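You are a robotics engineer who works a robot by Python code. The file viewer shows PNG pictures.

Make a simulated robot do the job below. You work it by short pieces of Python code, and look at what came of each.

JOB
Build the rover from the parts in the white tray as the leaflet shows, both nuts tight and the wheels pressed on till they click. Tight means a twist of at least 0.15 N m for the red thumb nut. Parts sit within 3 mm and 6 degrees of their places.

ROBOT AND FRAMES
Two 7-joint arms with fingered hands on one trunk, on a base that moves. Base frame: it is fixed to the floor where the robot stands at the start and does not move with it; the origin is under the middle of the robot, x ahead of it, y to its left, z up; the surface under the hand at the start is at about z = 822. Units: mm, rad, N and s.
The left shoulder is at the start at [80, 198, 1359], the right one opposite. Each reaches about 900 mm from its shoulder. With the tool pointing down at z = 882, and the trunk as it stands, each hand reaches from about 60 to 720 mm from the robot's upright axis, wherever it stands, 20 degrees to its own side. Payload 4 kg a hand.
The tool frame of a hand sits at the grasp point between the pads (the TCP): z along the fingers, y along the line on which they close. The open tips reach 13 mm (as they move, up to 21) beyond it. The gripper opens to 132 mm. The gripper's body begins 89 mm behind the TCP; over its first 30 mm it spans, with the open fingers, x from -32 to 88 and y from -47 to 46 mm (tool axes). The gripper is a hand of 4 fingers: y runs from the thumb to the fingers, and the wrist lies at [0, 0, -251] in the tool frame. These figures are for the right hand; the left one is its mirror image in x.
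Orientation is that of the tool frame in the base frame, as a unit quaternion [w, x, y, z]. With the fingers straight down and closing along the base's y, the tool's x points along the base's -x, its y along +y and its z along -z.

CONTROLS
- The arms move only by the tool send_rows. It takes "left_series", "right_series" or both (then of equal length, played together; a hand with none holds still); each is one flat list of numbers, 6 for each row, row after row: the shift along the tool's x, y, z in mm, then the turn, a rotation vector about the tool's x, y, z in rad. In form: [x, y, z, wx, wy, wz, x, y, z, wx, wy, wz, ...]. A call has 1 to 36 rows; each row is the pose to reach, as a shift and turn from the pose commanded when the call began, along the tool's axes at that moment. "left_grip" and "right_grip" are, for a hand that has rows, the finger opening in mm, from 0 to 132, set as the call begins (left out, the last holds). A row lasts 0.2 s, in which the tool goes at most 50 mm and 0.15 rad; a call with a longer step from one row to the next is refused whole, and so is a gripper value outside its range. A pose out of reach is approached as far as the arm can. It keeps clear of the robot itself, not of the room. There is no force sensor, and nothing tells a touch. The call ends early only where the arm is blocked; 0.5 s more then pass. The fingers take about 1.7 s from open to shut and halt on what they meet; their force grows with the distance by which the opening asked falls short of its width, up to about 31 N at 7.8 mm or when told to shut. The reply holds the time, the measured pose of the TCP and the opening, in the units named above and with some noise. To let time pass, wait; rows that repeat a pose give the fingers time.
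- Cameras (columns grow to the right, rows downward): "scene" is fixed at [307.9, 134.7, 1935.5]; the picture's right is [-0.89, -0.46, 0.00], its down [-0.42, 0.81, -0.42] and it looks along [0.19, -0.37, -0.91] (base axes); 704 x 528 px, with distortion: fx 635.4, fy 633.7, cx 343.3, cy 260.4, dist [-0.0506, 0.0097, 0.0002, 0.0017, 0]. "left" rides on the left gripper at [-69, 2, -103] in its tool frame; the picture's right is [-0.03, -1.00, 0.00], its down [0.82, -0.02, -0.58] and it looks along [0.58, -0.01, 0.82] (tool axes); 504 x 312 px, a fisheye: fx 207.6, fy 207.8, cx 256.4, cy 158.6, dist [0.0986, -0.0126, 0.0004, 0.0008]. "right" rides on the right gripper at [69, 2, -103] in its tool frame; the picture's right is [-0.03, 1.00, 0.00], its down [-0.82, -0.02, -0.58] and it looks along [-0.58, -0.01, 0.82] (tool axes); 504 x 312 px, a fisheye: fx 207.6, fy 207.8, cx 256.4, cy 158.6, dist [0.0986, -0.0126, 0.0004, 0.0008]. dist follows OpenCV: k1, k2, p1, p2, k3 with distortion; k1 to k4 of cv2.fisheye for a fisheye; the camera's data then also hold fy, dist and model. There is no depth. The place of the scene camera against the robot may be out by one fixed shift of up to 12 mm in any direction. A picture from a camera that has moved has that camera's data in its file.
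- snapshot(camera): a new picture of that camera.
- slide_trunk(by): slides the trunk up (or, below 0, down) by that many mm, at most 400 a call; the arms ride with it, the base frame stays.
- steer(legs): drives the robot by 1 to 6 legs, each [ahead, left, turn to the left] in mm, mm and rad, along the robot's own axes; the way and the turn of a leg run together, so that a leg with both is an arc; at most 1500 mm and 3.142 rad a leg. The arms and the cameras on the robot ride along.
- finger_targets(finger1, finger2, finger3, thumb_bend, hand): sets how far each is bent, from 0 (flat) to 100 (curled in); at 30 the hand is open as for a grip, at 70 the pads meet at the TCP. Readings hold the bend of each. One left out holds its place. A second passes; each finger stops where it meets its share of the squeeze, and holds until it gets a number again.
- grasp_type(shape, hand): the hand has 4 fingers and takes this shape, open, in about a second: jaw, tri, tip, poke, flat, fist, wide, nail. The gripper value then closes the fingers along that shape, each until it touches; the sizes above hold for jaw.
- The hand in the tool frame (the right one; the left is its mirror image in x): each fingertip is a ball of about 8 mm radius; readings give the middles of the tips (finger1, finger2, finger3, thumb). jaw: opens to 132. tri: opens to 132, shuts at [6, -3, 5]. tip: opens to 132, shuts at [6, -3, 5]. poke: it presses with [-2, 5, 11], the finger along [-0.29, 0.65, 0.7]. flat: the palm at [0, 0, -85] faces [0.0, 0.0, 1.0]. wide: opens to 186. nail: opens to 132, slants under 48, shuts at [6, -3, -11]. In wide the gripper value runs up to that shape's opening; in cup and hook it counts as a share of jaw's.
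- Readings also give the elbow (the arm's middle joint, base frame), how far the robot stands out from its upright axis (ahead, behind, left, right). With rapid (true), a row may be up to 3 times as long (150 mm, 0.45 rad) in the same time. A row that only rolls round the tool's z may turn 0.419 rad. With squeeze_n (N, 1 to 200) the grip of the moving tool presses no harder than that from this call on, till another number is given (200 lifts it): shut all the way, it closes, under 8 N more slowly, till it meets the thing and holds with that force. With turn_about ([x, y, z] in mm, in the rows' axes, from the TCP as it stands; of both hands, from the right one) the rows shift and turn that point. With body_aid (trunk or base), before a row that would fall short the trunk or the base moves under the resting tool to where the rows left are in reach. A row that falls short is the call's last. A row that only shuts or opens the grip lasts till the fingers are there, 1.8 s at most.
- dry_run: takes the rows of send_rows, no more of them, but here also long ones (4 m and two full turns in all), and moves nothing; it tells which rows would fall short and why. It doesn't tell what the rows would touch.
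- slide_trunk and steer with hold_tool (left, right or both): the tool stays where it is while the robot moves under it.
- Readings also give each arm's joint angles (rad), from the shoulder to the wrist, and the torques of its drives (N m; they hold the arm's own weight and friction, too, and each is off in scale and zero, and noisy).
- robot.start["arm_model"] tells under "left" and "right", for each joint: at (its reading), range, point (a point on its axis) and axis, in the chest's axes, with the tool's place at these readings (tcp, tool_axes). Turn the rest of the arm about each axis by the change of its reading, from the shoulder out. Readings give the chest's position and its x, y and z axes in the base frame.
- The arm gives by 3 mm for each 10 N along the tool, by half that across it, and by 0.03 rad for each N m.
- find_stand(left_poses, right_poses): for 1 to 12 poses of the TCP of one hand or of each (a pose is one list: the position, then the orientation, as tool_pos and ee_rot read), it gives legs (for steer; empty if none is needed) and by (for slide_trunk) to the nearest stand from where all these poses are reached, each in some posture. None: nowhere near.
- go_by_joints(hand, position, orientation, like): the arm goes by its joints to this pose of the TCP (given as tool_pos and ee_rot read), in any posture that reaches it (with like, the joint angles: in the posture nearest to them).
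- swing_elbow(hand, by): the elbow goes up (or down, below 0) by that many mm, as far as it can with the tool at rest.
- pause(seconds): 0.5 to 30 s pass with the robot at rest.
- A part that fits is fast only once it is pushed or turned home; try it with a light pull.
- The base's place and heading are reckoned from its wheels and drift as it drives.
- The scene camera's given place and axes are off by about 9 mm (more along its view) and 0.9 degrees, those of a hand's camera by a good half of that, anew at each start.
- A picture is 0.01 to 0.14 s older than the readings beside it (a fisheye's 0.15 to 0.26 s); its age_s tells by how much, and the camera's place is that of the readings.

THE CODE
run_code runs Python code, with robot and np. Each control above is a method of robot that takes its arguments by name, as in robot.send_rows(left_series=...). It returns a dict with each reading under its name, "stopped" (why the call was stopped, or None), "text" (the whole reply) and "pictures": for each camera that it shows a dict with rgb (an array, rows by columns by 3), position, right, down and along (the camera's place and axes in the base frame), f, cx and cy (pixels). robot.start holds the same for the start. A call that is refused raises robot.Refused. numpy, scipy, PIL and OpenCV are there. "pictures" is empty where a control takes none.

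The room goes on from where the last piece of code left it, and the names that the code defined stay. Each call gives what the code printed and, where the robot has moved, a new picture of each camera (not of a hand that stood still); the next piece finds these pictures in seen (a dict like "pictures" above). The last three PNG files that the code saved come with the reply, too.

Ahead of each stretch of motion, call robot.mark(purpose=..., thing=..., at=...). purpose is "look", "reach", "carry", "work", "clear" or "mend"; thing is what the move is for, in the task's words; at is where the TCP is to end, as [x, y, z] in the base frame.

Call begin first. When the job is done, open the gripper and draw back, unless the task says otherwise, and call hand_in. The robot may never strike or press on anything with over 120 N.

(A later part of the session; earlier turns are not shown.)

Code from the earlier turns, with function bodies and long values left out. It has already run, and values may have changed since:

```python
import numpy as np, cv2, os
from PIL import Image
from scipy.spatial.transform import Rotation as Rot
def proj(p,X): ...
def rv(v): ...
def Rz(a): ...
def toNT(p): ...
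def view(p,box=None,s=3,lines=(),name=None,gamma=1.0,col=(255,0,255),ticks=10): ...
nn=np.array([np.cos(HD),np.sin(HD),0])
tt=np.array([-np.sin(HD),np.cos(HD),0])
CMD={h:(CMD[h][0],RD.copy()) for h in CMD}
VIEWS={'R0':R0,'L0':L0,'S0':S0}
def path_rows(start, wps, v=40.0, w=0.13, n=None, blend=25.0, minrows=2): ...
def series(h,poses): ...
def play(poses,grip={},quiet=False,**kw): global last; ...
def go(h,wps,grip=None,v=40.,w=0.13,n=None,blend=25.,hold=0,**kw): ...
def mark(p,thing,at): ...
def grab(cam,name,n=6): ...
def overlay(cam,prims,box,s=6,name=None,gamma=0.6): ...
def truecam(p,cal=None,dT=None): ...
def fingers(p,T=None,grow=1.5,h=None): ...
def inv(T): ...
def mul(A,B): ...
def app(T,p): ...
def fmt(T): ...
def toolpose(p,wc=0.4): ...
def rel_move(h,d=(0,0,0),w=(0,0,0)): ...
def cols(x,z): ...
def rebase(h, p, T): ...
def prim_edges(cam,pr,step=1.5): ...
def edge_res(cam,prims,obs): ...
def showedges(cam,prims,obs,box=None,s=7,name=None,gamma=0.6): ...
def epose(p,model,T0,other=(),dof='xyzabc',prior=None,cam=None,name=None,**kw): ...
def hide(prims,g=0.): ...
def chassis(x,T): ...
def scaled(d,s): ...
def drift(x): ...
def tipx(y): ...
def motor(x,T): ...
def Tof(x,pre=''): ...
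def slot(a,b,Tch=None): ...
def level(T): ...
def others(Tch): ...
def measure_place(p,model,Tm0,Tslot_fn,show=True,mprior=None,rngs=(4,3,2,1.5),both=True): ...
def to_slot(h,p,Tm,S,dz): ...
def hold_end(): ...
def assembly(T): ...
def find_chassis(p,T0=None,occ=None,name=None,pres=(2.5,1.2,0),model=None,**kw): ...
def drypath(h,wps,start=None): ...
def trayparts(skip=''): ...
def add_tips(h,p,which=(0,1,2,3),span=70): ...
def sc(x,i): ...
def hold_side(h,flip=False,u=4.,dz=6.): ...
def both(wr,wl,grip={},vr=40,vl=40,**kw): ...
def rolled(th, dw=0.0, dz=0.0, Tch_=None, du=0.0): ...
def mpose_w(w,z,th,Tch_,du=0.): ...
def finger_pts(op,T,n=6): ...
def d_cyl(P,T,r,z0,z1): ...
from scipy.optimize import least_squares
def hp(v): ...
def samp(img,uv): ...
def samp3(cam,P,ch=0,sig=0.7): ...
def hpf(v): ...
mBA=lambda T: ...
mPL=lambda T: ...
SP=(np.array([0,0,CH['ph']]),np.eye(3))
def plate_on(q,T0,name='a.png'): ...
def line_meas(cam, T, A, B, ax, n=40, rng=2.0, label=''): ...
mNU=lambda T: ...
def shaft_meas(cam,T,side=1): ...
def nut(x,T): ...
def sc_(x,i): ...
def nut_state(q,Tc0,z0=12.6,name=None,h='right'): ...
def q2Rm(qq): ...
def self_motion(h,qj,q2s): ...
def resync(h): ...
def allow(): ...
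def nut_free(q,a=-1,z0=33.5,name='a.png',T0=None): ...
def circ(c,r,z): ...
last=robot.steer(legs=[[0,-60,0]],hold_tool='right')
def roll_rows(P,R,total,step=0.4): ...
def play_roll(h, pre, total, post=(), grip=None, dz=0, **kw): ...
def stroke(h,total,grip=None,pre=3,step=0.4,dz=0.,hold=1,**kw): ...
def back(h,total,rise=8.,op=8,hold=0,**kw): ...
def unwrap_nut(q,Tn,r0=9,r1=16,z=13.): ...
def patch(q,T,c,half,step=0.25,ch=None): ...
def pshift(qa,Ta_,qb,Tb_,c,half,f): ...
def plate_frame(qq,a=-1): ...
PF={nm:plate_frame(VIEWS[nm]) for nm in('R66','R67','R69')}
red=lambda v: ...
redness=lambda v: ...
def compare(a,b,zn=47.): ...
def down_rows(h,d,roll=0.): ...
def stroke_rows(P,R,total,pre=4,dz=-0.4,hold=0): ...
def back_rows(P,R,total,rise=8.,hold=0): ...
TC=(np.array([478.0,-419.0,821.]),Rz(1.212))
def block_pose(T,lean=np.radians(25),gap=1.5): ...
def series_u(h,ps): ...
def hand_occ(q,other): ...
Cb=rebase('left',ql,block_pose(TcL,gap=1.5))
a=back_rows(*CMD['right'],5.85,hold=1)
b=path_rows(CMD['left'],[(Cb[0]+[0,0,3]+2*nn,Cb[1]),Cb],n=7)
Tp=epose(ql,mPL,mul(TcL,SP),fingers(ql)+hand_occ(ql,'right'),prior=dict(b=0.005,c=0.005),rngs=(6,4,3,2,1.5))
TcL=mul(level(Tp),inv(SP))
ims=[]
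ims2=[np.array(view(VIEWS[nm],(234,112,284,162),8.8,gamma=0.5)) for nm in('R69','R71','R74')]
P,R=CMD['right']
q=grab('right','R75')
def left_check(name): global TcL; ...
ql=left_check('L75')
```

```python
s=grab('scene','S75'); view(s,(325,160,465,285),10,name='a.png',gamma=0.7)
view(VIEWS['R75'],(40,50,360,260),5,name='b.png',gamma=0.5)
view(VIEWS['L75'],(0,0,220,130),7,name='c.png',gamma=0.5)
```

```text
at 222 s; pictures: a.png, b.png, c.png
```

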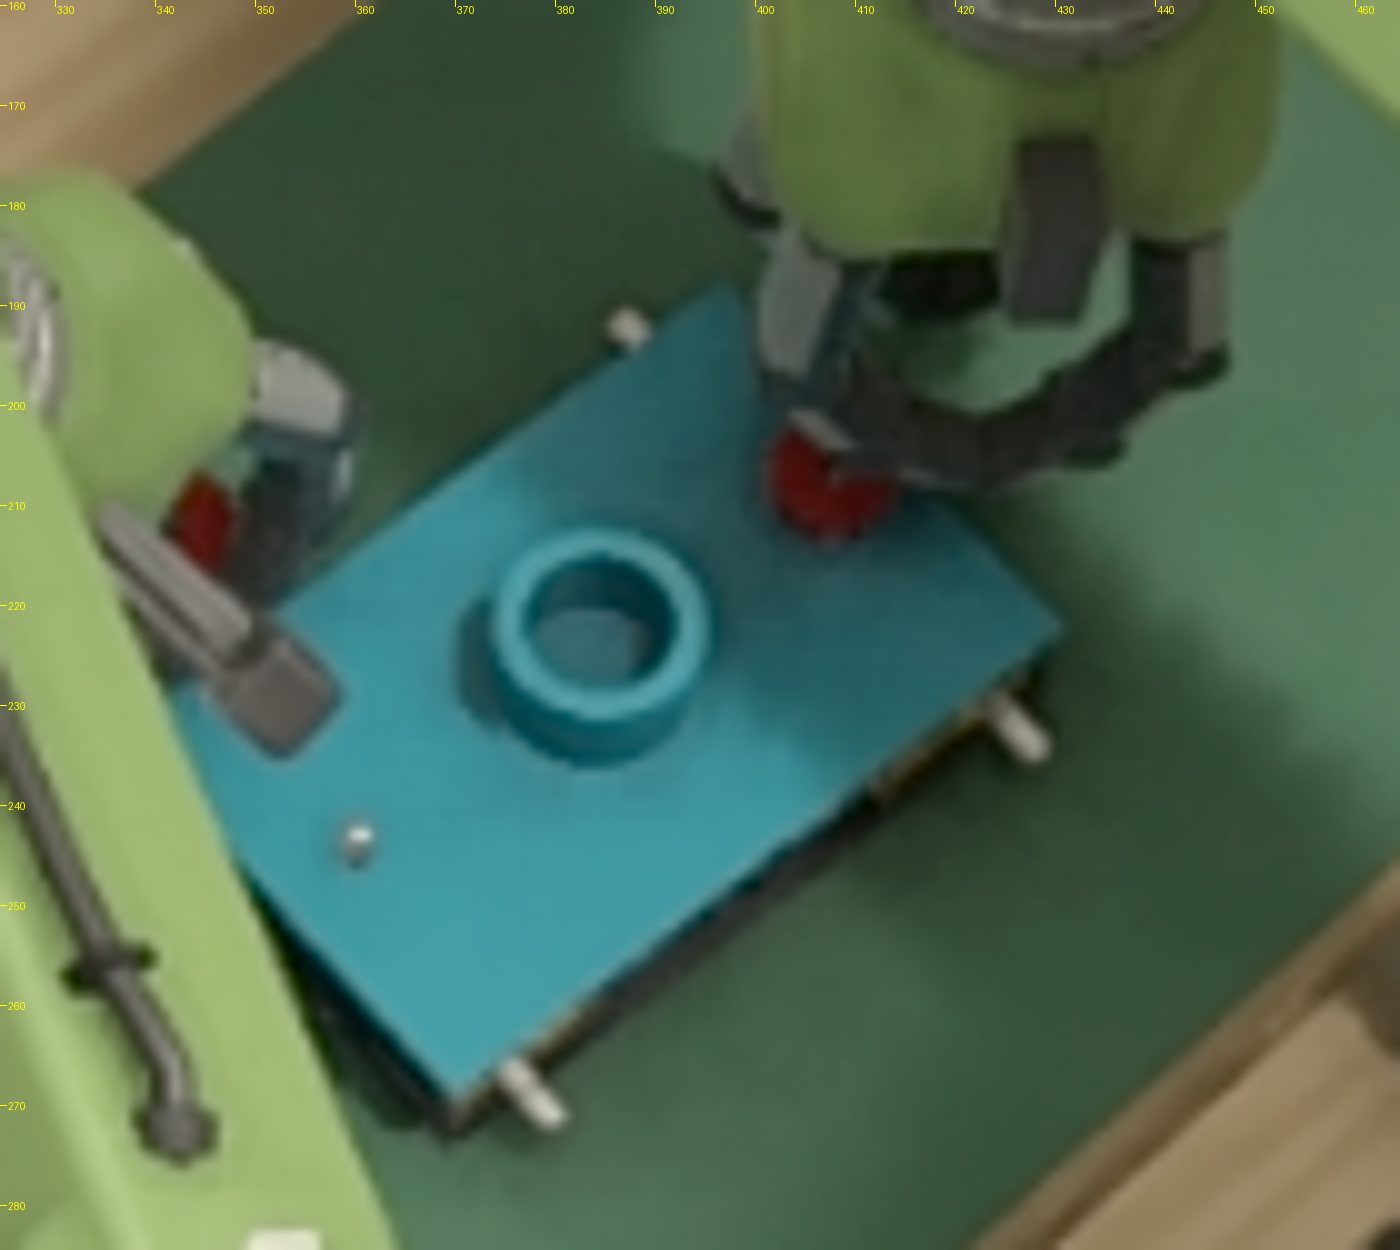

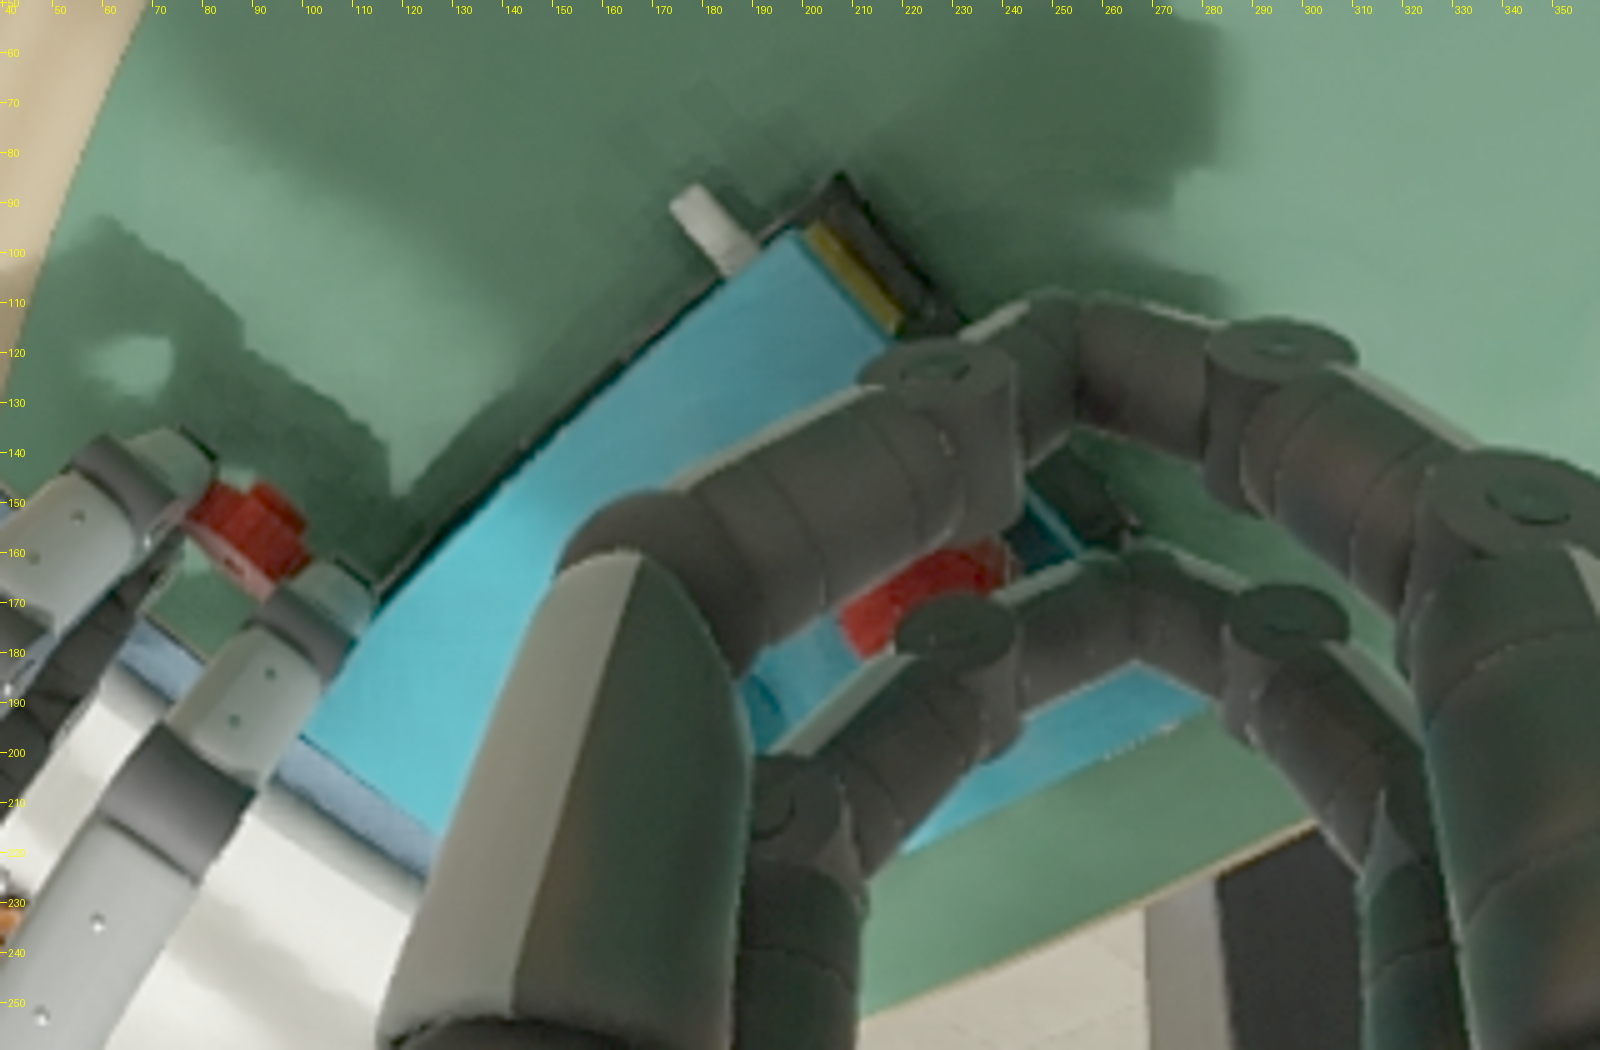

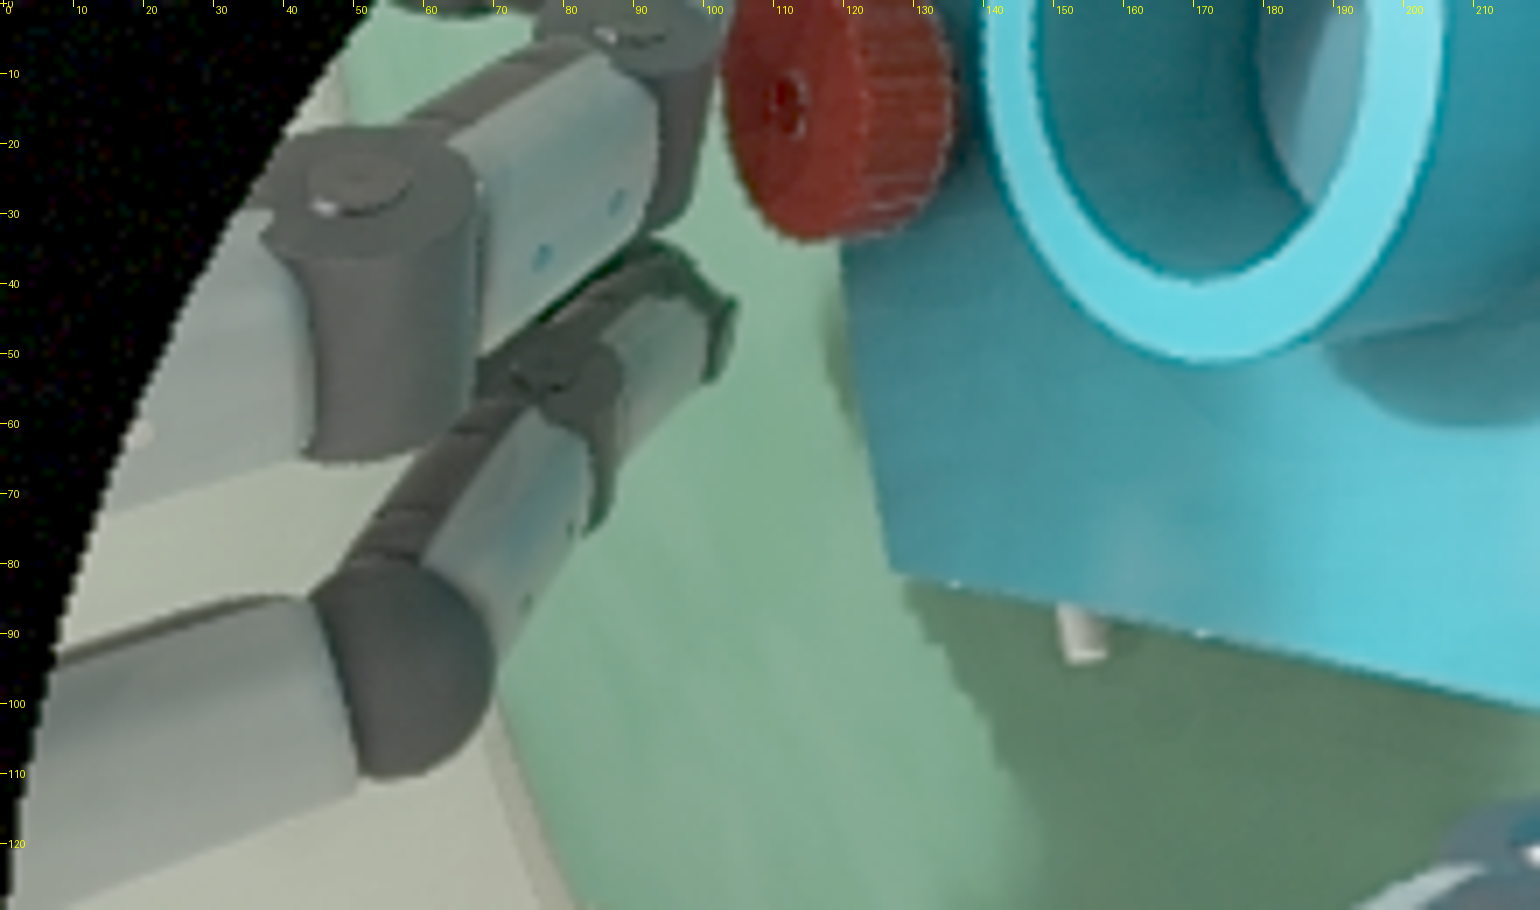

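```python
ql=VIEWS['L75']; cam=truecam(ql)
def pnp(cam,Pm,uv,T0,prior=None):
    Pm=np.array(Pm,float); uv=np.array(uv,float)
    TT=lambda x:(T0[0]+x[:3],T0[1]@rv(x[3:]/100))
    def f(x):
        T=TT(x); r=(proj(cam,Pm@T[1].T+T[0])-uv).ravel()
        return np.r_[r,x[3:5]*(prior or 0.01)]
    r=least_squares(f,np.zeros(6)); print('pnp rms',np.sqrt(np.mean(r.fun**2)).round(2)); return TT(r.x)
T0=pnp(cam,[(-77.8,-50.1,4),(77.8,-50.1,4),(60,0,4),(0,-19.8,26.8),(0,-14.6,26.8)],[(127,81),(337.5,132),(322,11),(171,51),(171,39.7)],mul(TC,SP),prior=0.2)
Tp=epose(ql,mPL,T0,fingers(ql)+hide(mNU(mul(T0,(np.array([-60,0,4.]),np.eye(3)))),2),prior=dict(b=0.05,c=0.05),rngs=(5,4,3,2,1.5),name='a.png'); print(fmt(Tp),toNT(Tp[0]))
TcL=mul(Tp,inv(SP)); print('ball',app(inv(TcL),app(toolpose(ql),np.array([-18,0,4.]))).round(2))
Tn=epose(ql,mNU,mul(TcL,(np.array([-60.3,0,31.]),np.eye(3))),[],dof='xyz',prior=dict(x=0.4,y=0.4),rngs=(5,4,3,2,1.5)); print('nut',mul(inv(TcL),Tn)[0])
q=VIEWS['R75']
overlay(truecam(q),assembly(TcL)+mPL(Tp)+mNU(Tn),(40,50,360,260),5,name='b.png',gamma=0.5)
overlay(cam,assembly(TcL)+mPL(Tp)+mNU(Tn),(80,0,380,140),5,name='c.png',gamma=0.5)
```

```text
pnp rms 0.69
edge rms [(231, 0.21)] x=0.1659±0.065  y=-0.3822±0.064  z=-0.0892±0.11  a=-0.0059±0.0017  b=-0.007742±0.0027  c=0.007294±0.0019
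[ 488.28   -393.23    847.2       1.1651    0.0061    0.0146] [ 590.43968775 -210.78286658  847.19800415]
ball [ 40.44 -57.28  30.28]
edge rms [(48, 0.46)] x=-0.1268±0.4  y=0.5718±0.21  z=0.4708±0.27
nut [-60.42677267   0.57182299  31.47080593]
at 222 s; pictures: a.png, b.png, c.png
```

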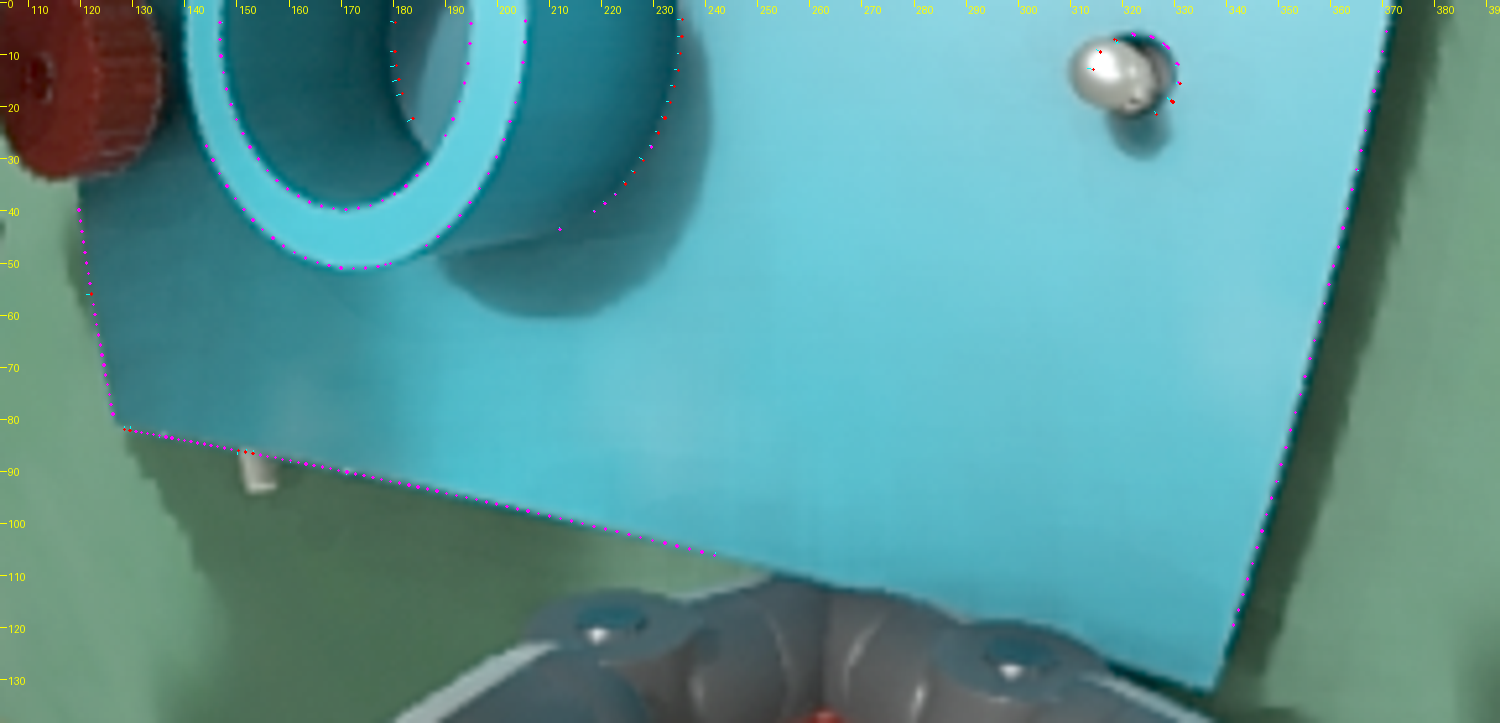

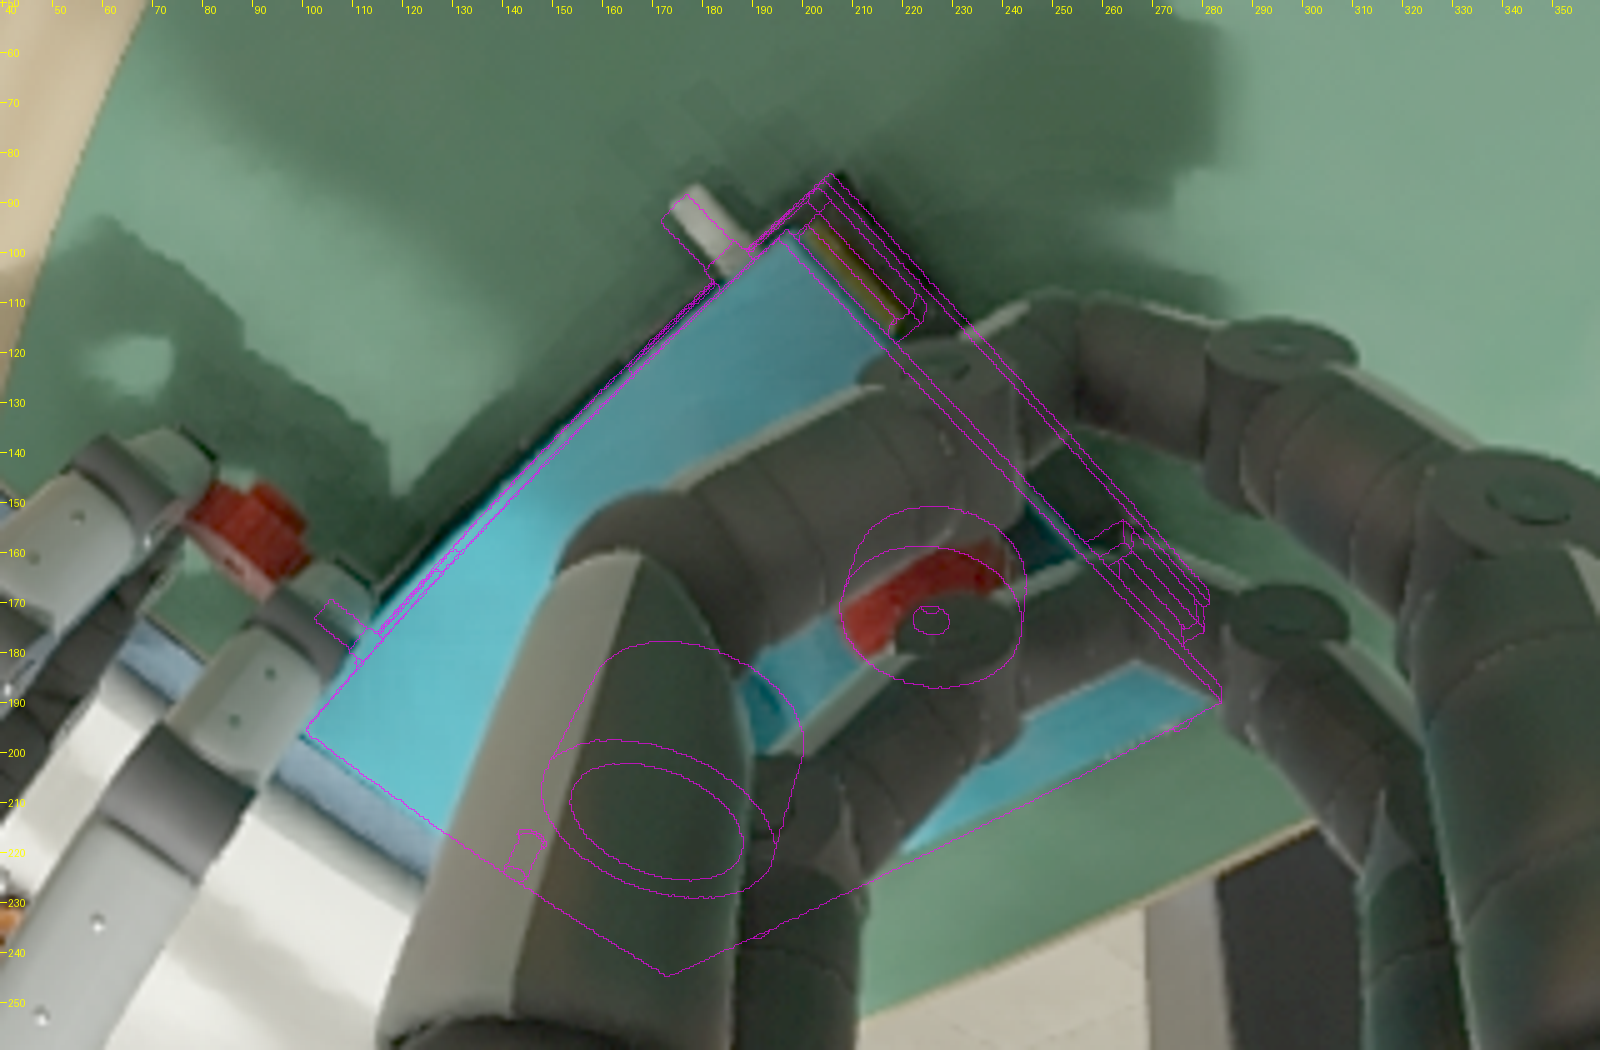

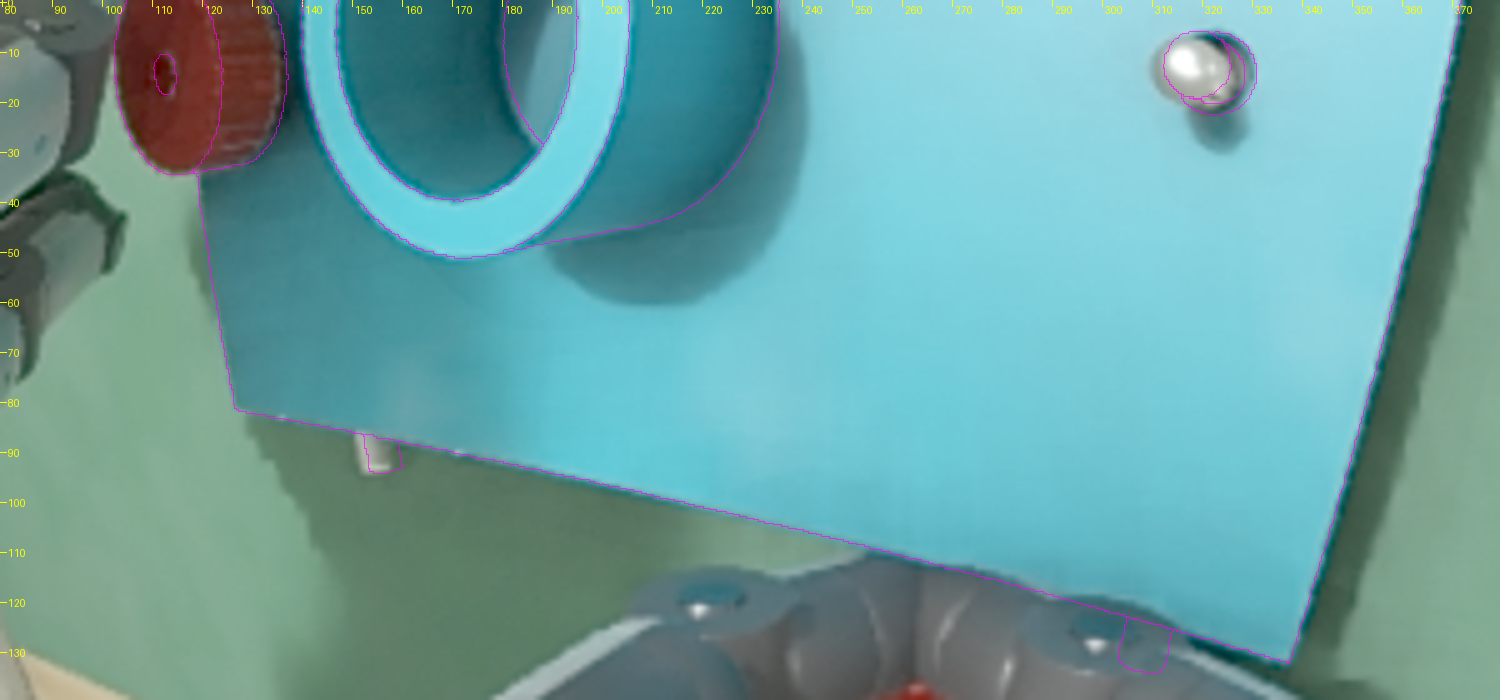

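```python
TC=(np.array([TcL[0][0],TcL[0][1],821.]),level(TcL)[1]); print(fmt(TC))
def pinch_pose(T,a,ang,z=45.,h='right'):
    # camera-side pair on the nut, camera toward the knob; ang: clockwise from that direction
    c=app(T,np.array([a*60.2,0,z])); camdir=Rz(-ang)@(-a*T[1][:,0]); sx=1 if h=='right' else -1
    R=cols(sx*camdir,[0,0,-1]); return (c-R@[sx*18.2,0,0],R)
PP=pinch_pose(TC,-1,-0.5)
P,R=CMD['right']; P1=P-3*tt+[0,0,24]
tot=-(Rot.from_matrix(R.T@PP[1]).as_rotvec()[2]); print(tot)
ps=[(P-2*tt+[0,0,2],R),(P-3*tt+[0,0,10],R@rv([0,0,-0.05])),(P1,R@rv([0,0,-0.18]))]
ps+=[(P1,R@rv([0,0,-0.18-x])) for x in roll_rows(0,0,tot-0.18-0.15)]
ps+=[(P1+(PP[0]+[0,0,15]-P1)*f,PP[1]@rv([0,0,0.15*(1-g)])) for f,g in((0.35,0.6),(0.8,1),(1,1),(1,1),(1,1))]
r=robot.dry_run(right_series=series('right',ps)); print(r['text'][:300])
```

```text
[ 487.85   -393.23    821.        1.1651    0.        0.    ]
2.7081006326900785
every row is in reach
right fingertips at the last pose, as now bent (base frame): [[467.0, -448.0, 877.0], [474.0, -484.0, 876.0], [469.0, -484.0, 879.0], [461.0, -449.0, 876.0]]
at 222 s; pictures: scene
```

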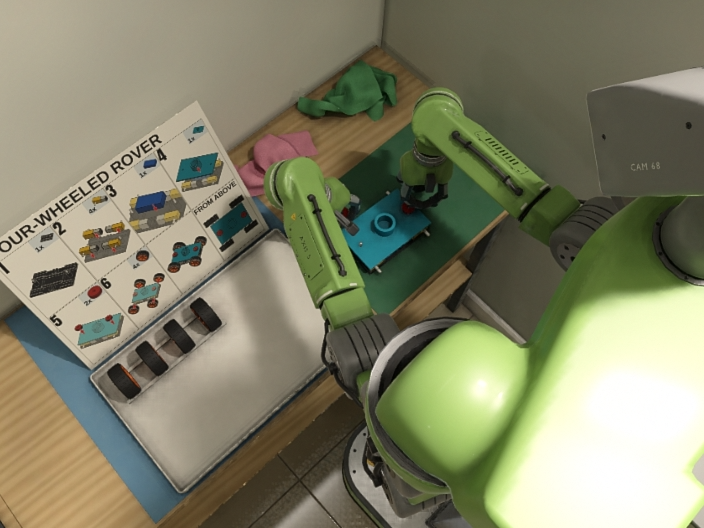

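```python
mark('mend','red thumb nut',PP[0])
play({'right':ps[:3]},quiet=True)
play({'right':ps[3:]},{'right':36})
q=grab('right','R76'); print(last['right_joint torques'],last['left_joint torques'],allow())
def nut_free(q,a=-1,z0=33.5,name='a.png',T0=None,box=(130,0,400,200),pxy=0.2):
    Tt=toolpose(q); T0=T0 or TC; oh='left' if q['cam']=='right' else 'right'
    Tn0=mul(T0,(np.array([a*60.3,0,z0]),np.eye(3)))
    Tp=epose(q,mPL,mul(T0,SP),fingers(q)+hand_occ(q,oh)+hide(mNU(Tn0),2),prior=dict(b=0.005,c=0.005),rngs=(6,4,3,2,1.5)); Tc_=mul(level(Tp),inv(SP))
    Tn=epose(q,mNU,mul(Tc_,(np.array([a*60.3,0,z0]),np.eye(3))),fingers(q,grow=0.),dof='xyz',prior=dict(x=pxy,y=pxy),rngs=(5,4,3,2,1.5))
    print('nut in chassis',mul(inv(Tc_),Tn)[0].round(2),'tool',mul(inv(Tc_),Tt)[0].round(2),'nut in tool',mul(inv(Tt),Tn)[0].round(2),'chassis',fmt(Tc_))
    if name: overlay(truecam(q),mPL(Tp)+mNU(Tn),box,5,name=name,gamma=0.6)
    return Tn,Tc_
Tn,Tc_=nut_free(q,z0=31,pxy=0.5)
ql=left_check('L76')
view(q,(215,75,305,165),11,name='b.png',gamma=0.5)
```

```text
right NT [ 594.  -286.2  880.6] err [ 0.7  1.4 -0.4] rot [-0.003  0.003  0.003] open 36.0 q [-0.03 -0.62  1.24  1.2   0.83 -2.3   0.43]
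t 225.7 stopped None chest z 1344.9
[0.56, 4.97, 11.07, 5.77, 0.1, -0.07, 0.09] [-2.52, 11.41, 11.88, 7.43, 0.66, 0.59, 0.35] [('right', [2.618, -3.84])]
edge rms [(233, 0.23)] x=1.59±0.087  y=0.7095±0.094  z=0.1135±0.22  a=0.004772±0.0025  b=0.001191±0.0023  c=-8.452e-05±0.003
edge rms [(72, 0.54)] x=-0.5236±0.29  y=0.6389±0.18  z=0.3683±0.76
nut in chassis [-60.82   0.64  31.37] tool [-76.68  -9.48  59.24] nut in tool [18.82 -1.25 27.84] chassis [ 487.83   -391.49    821.11      1.1699    0.        0.    ]
L sees [ 487.74   -393.04    847.34      1.1654    0.003     0.0142] ball [ 40.62 -57.94  28.49]
at 226 s; pictures: scene, right, a.png, b.png
```

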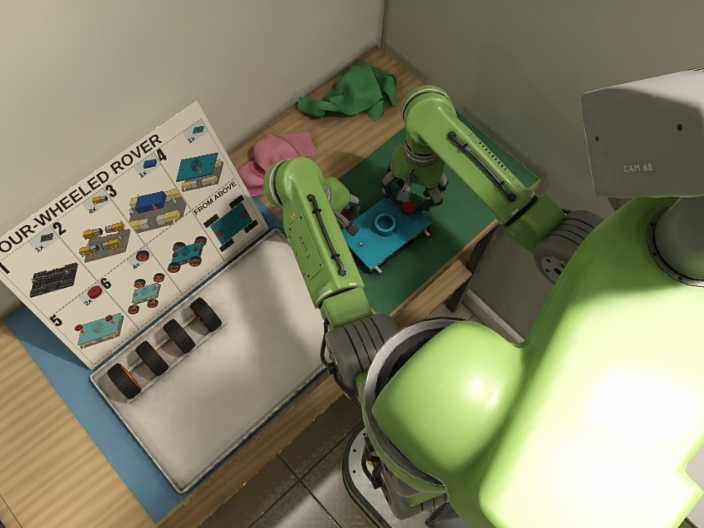

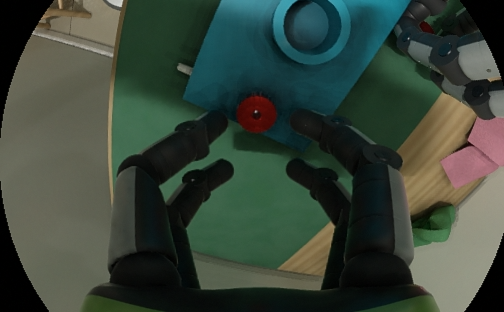

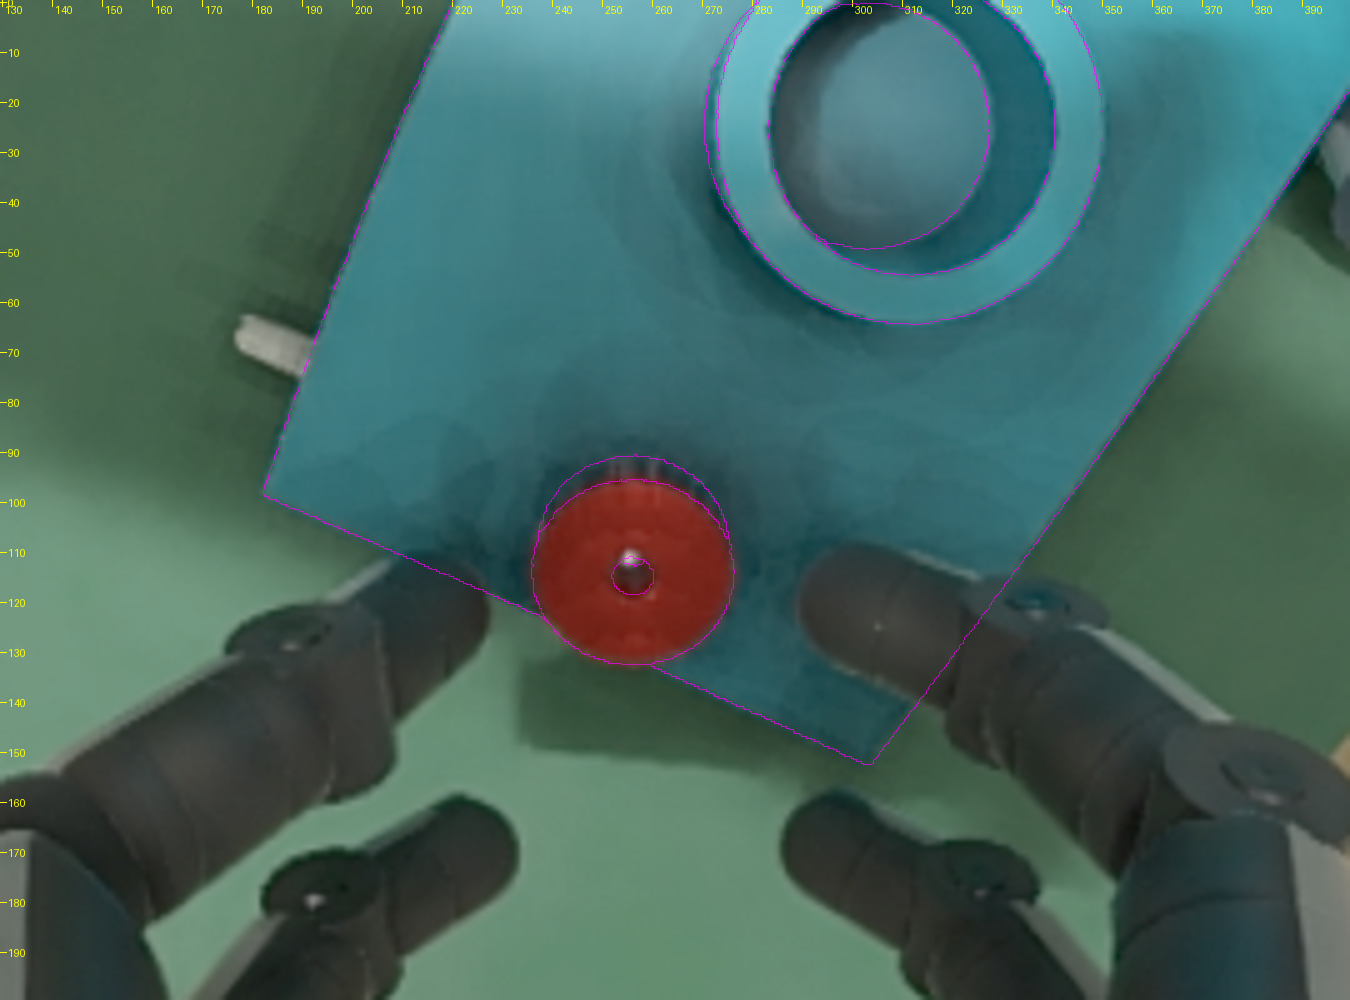

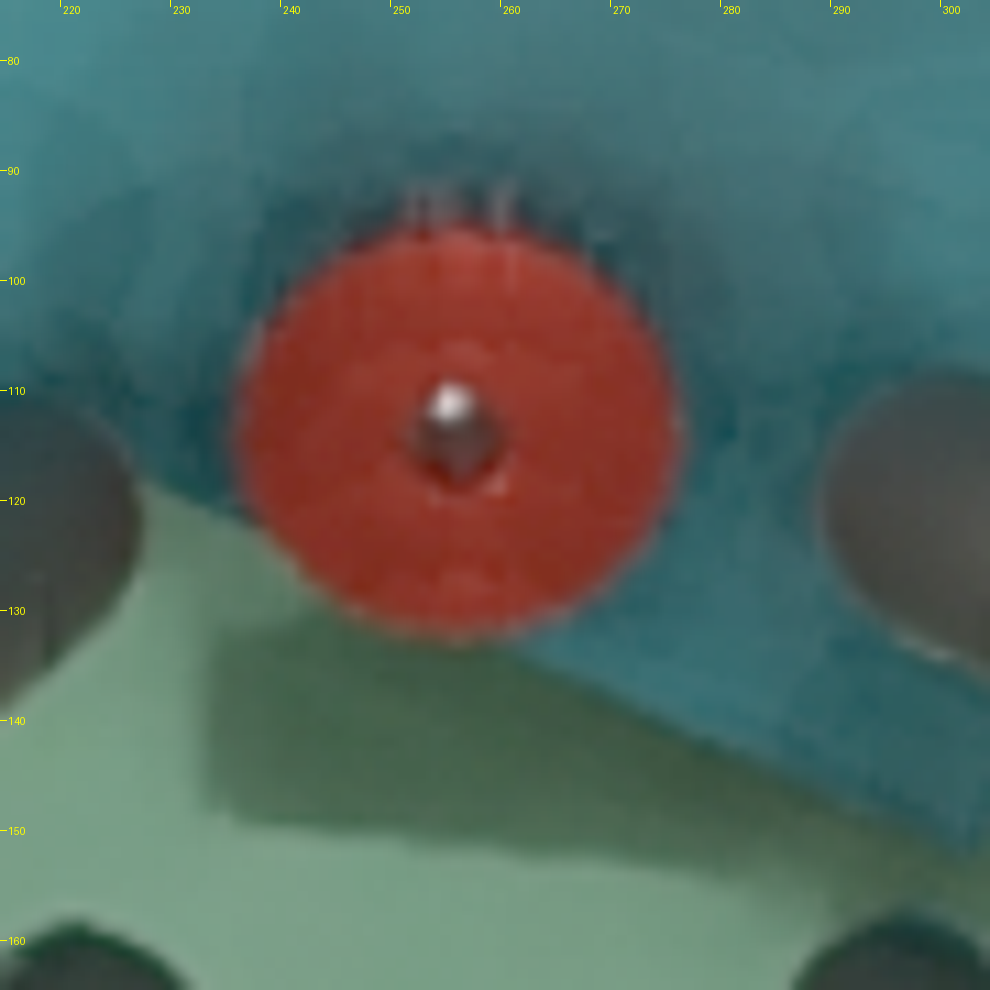

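```python
C=rel_move('right',(0.55,-1.2,14.0))
mark('work','red thumb nut',C[0])
go('right',C,v=8)
play({'right':[C]*5},{'right':0},squeeze_n=30)
print(last['right_fingertips'],last['right_joint torques'],last['left_joint torques'])
q=grab('right','R77')
def twist(h,ang,w=0.1,hold=1,**kw):
    sx=1 if h=='right' else -1
    P,R=CMD[h]; c=P+R@[sx*18.2,0,0]; n=max(1,int(np.ceil(abs(ang)/w)))
    ps=[]
    for i in range(1,n+1):
        Ri=R@rv([0,0,ang*i/n]); ps.append((c-Ri@[sx*18.2,0,0],Ri))
    play({h:ps+[ps[-1]]*hold},quiet=True,**kw)
    e=Rot.from_matrix(CMD[h][1].T@q2Rm(last[h+'_ee_rot'])).as_rotvec()
    print('t %.1f'%last['time'],last['stopped'],'R',last['right_joint torques'],'L',last['left_joint torques'],'tips',last[h+'_fingertips'],'roll err %.4f'%e[2])
twist('right',0.2)
q2=grab('right','R78')
for qq in(q,q2): Tn,Tc_=nut_free(qq,z0=31,pxy=0.5,name=None)
Image.fromarray(np.concatenate([np.array(view(qq,(205,75,315,185),7,gamma=0.5)) for qq in(q,q2)],1)).save('b.png')
```

```text
right NT [ 593.3 -288.1  867.5] err [ 1.3 -0.6  0.5] rot [-0.003  0.003  0.   ] open 36.0 q [-0.02 -0.61  1.19  1.2   0.8  -2.24  0.39]
t 226.9 stopped None chest z 1344.9
right NT [ 594.4 -288.8  865.9] err [ 2.4 -1.3 -1.1] rot [-0.004  0.001 -0.002] open 14.4 q [-0.02 -0.61  1.19  1.2   0.8  -2.24  0.39]
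t 229.0 stopped None chest z 1344.9
[[18.3, 16.9, 5.6], [-17.9, 4.3, 4.2], [-18.0, -4.8, 3.9], [18.5, -18.3, 3.6]] [-0.74, 5.29, 11.48, 6.21, 0.46, 0.21, 0.07] [-2.57, 11.86, 13.05, 6.87, 0.75, 0.72, 0.31]
t 230.1 None R [-0.2, 5.6, 11.49, 6.41, 0.39, 0.37, 0.12] L [-2.28, 11.15, 12.25, 6.98, 0.7, 0.67, 0.37] tips [[18.3, 16.9, 5.6], [-17.9, 4.3, 4.2], [-18.0, -4.8, 3.9], [18.0, -17.6, 5.0]] roll err -0.0038
edge rms [(222, 0.26)] x=1.72±0.09  y=0.4108±0.092  z=-0.2009±0.2  a=-0.004528±0.0024  b=-0.000301±0.0021  c=0.0001925±0.003
edge rms [(51, 0.54)] x=-0.3685±0.31  y=0.4904±0.25  z=0.8383±0.77
nut in chassis [-60.67   0.49  31.84] tool [-78.98  -9.63  45.05] nut in tool [20.97 -0.03 13.14] chassis [ 488.15   -391.49    820.8       1.1606    0.        0.    ]
edge rms [(196, 0.19)] x=1.642±0.11  y=0.9628±0.078  z=-1.26±0.2  a=-0.005624±0.0028  b=0.0005492±0.0024  c=0.001161±0.0034
edge rms [(53, 0.52)] x=-0.2278±0.33  y=0.5188±0.2  z=1.318±0.72
nut in chassis [-60.53   0.52  32.32] tool [-79.86  -6.08  45.74] nut in tool [20.46 -0.32 13.37] chassis [ 487.62   -391.34    819.74      1.1595    0.        0.    ]
at 230 s; pictures: scene, right, b.png
```

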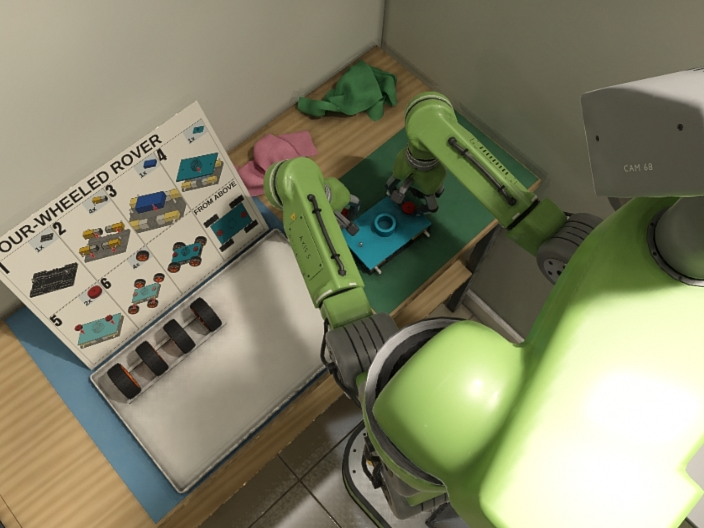

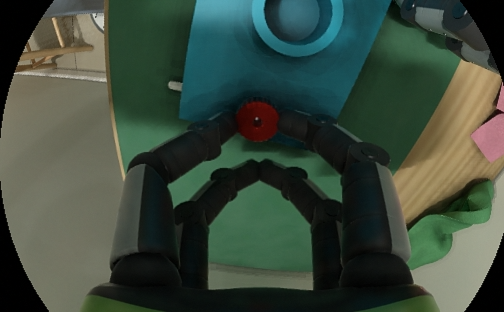

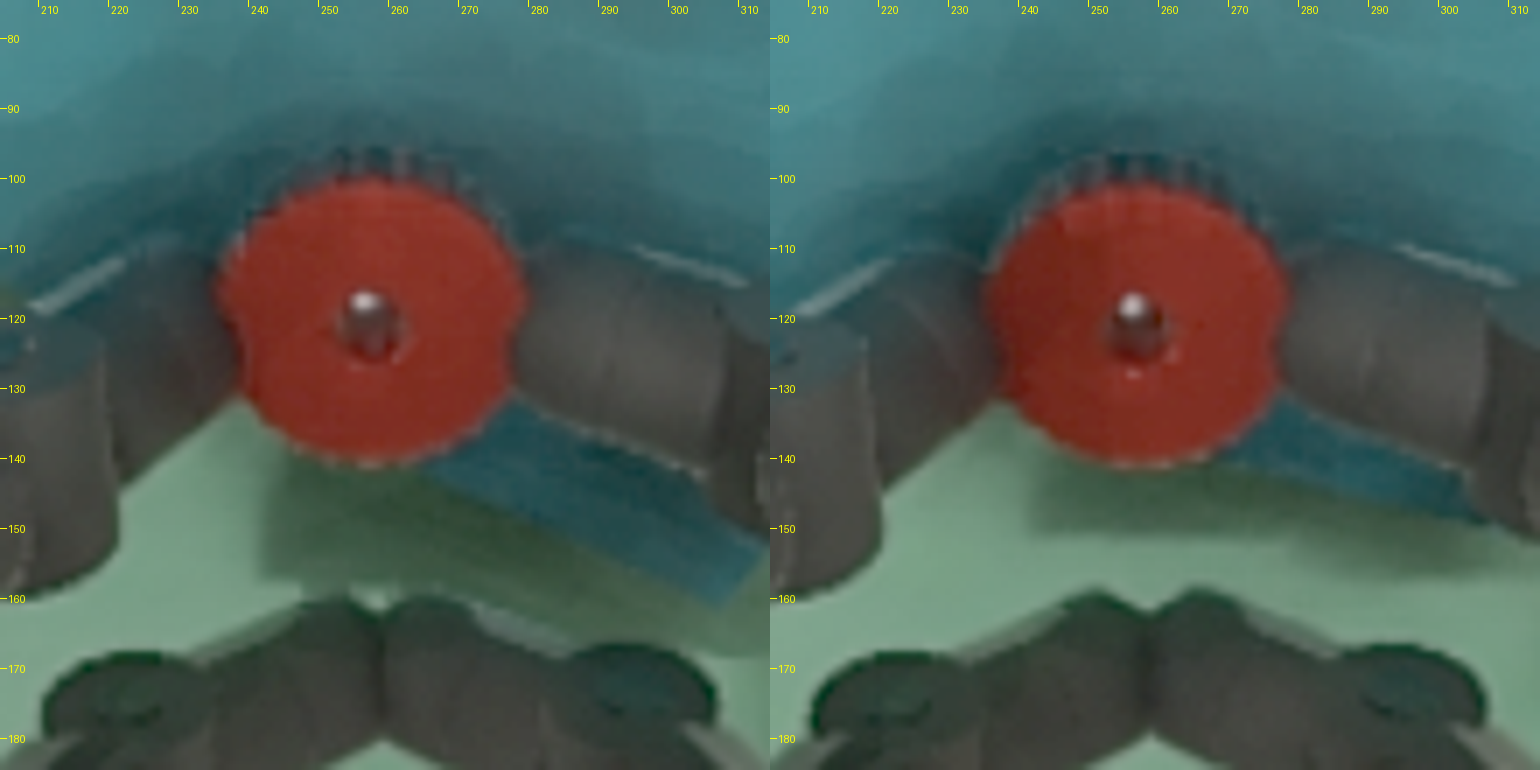

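```python
def twist(h,ang,w=0.14,hold=1,cx=20.,**kw):
    sx=1 if h=='right' else -1
    P,R=CMD[h]; c=P+R@[sx*cx,0,0]; n=max(1,int(np.ceil(abs(ang)/w)))
    ps=[]
    for i in range(1,n+1):
        Ri=R@rv([0,0,ang*i/n]); ps.append((c-Ri@[sx*cx,0,0],Ri))
    play({h:ps+[ps[-1]]*hold},quiet=True,**kw)
    e=Rot.from_matrix(CMD[h][1].T@q2Rm(last[h+'_ee_rot'])).as_rotvec()
    print('t %.1f'%last['time'],last['stopped'],'R',last['right_joint torques'],'L',last['left_joint torques'],'tips',last[h+'_fingertips'][0],last[h+'_fingertips'][3],'roll err %.4f'%e[2])
    return last[h+'_joint torques'][6]
for k in range(3):
    tq=twist('right',0.4,hold=0)
    if abs(tq-0.08)>0.11: break
q=grab('right','R79'); Tn,Tc_=nut_free(q,z0=31,pxy=0.5,name='a.png',T0=Tc_)
ql=left_check('L79')
```

```text
t 231.2 None R [0.28, 4.54, 10.81, 5.71, 0.04, -0.09, 0.02] L [-2.04, 11.61, 13.11, 7.67, 0.6, 0.74, 0.31] tips [18.4, 4.5, 1.7] [18.8, -11.1, 3.2] roll err 0.0018
t 232.4 None R [0.38, 4.76, 10.79, 5.56, 0.13, -0.18, 0.04] L [-2.02, 11.95, 11.72, 7.57, 0.57, 0.78, 0.43] tips [18.2, 4.3, 5.0] [18.6, -4.7, 3.7] roll err -0.0012
t 233.4 None R [-0.61, 3.95, 10.94, 5.45, 0.67, 0.64, 0.11] L [-2.87, 11.89, 12.57, 7.47, 0.7, 0.89, 0.28] tips [18.2, 4.3, 5.0] [17.7, -5.1, 4.1] roll err 0.0003
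edge rms [(126, 0.17)] x=-1.733±0.24  y=0.2688±0.15  z=1.02±0.34  a=-0.1023±0.0042  b=-0.001266±0.0042  c=0.001094±0.0043
edge rms [(17, 0.45)] x=0.1012±0.46  y=0.1248±0.44  z=6.492±1.1
nut in chassis [-60.2    0.12  37.49] tool [-73.55   7.71  45.55] nut in tool [14.82 -4.2   7.96] chassis [ 486.68   -392.82    820.76      1.0572    0.        0.    ]
L sees [ 482.97   -404.47    834.55      1.1305   -0.0032    0.0007] ball [ 54.7  -56.02  41.42]
at 233 s; pictures: scene, right, a.png
```

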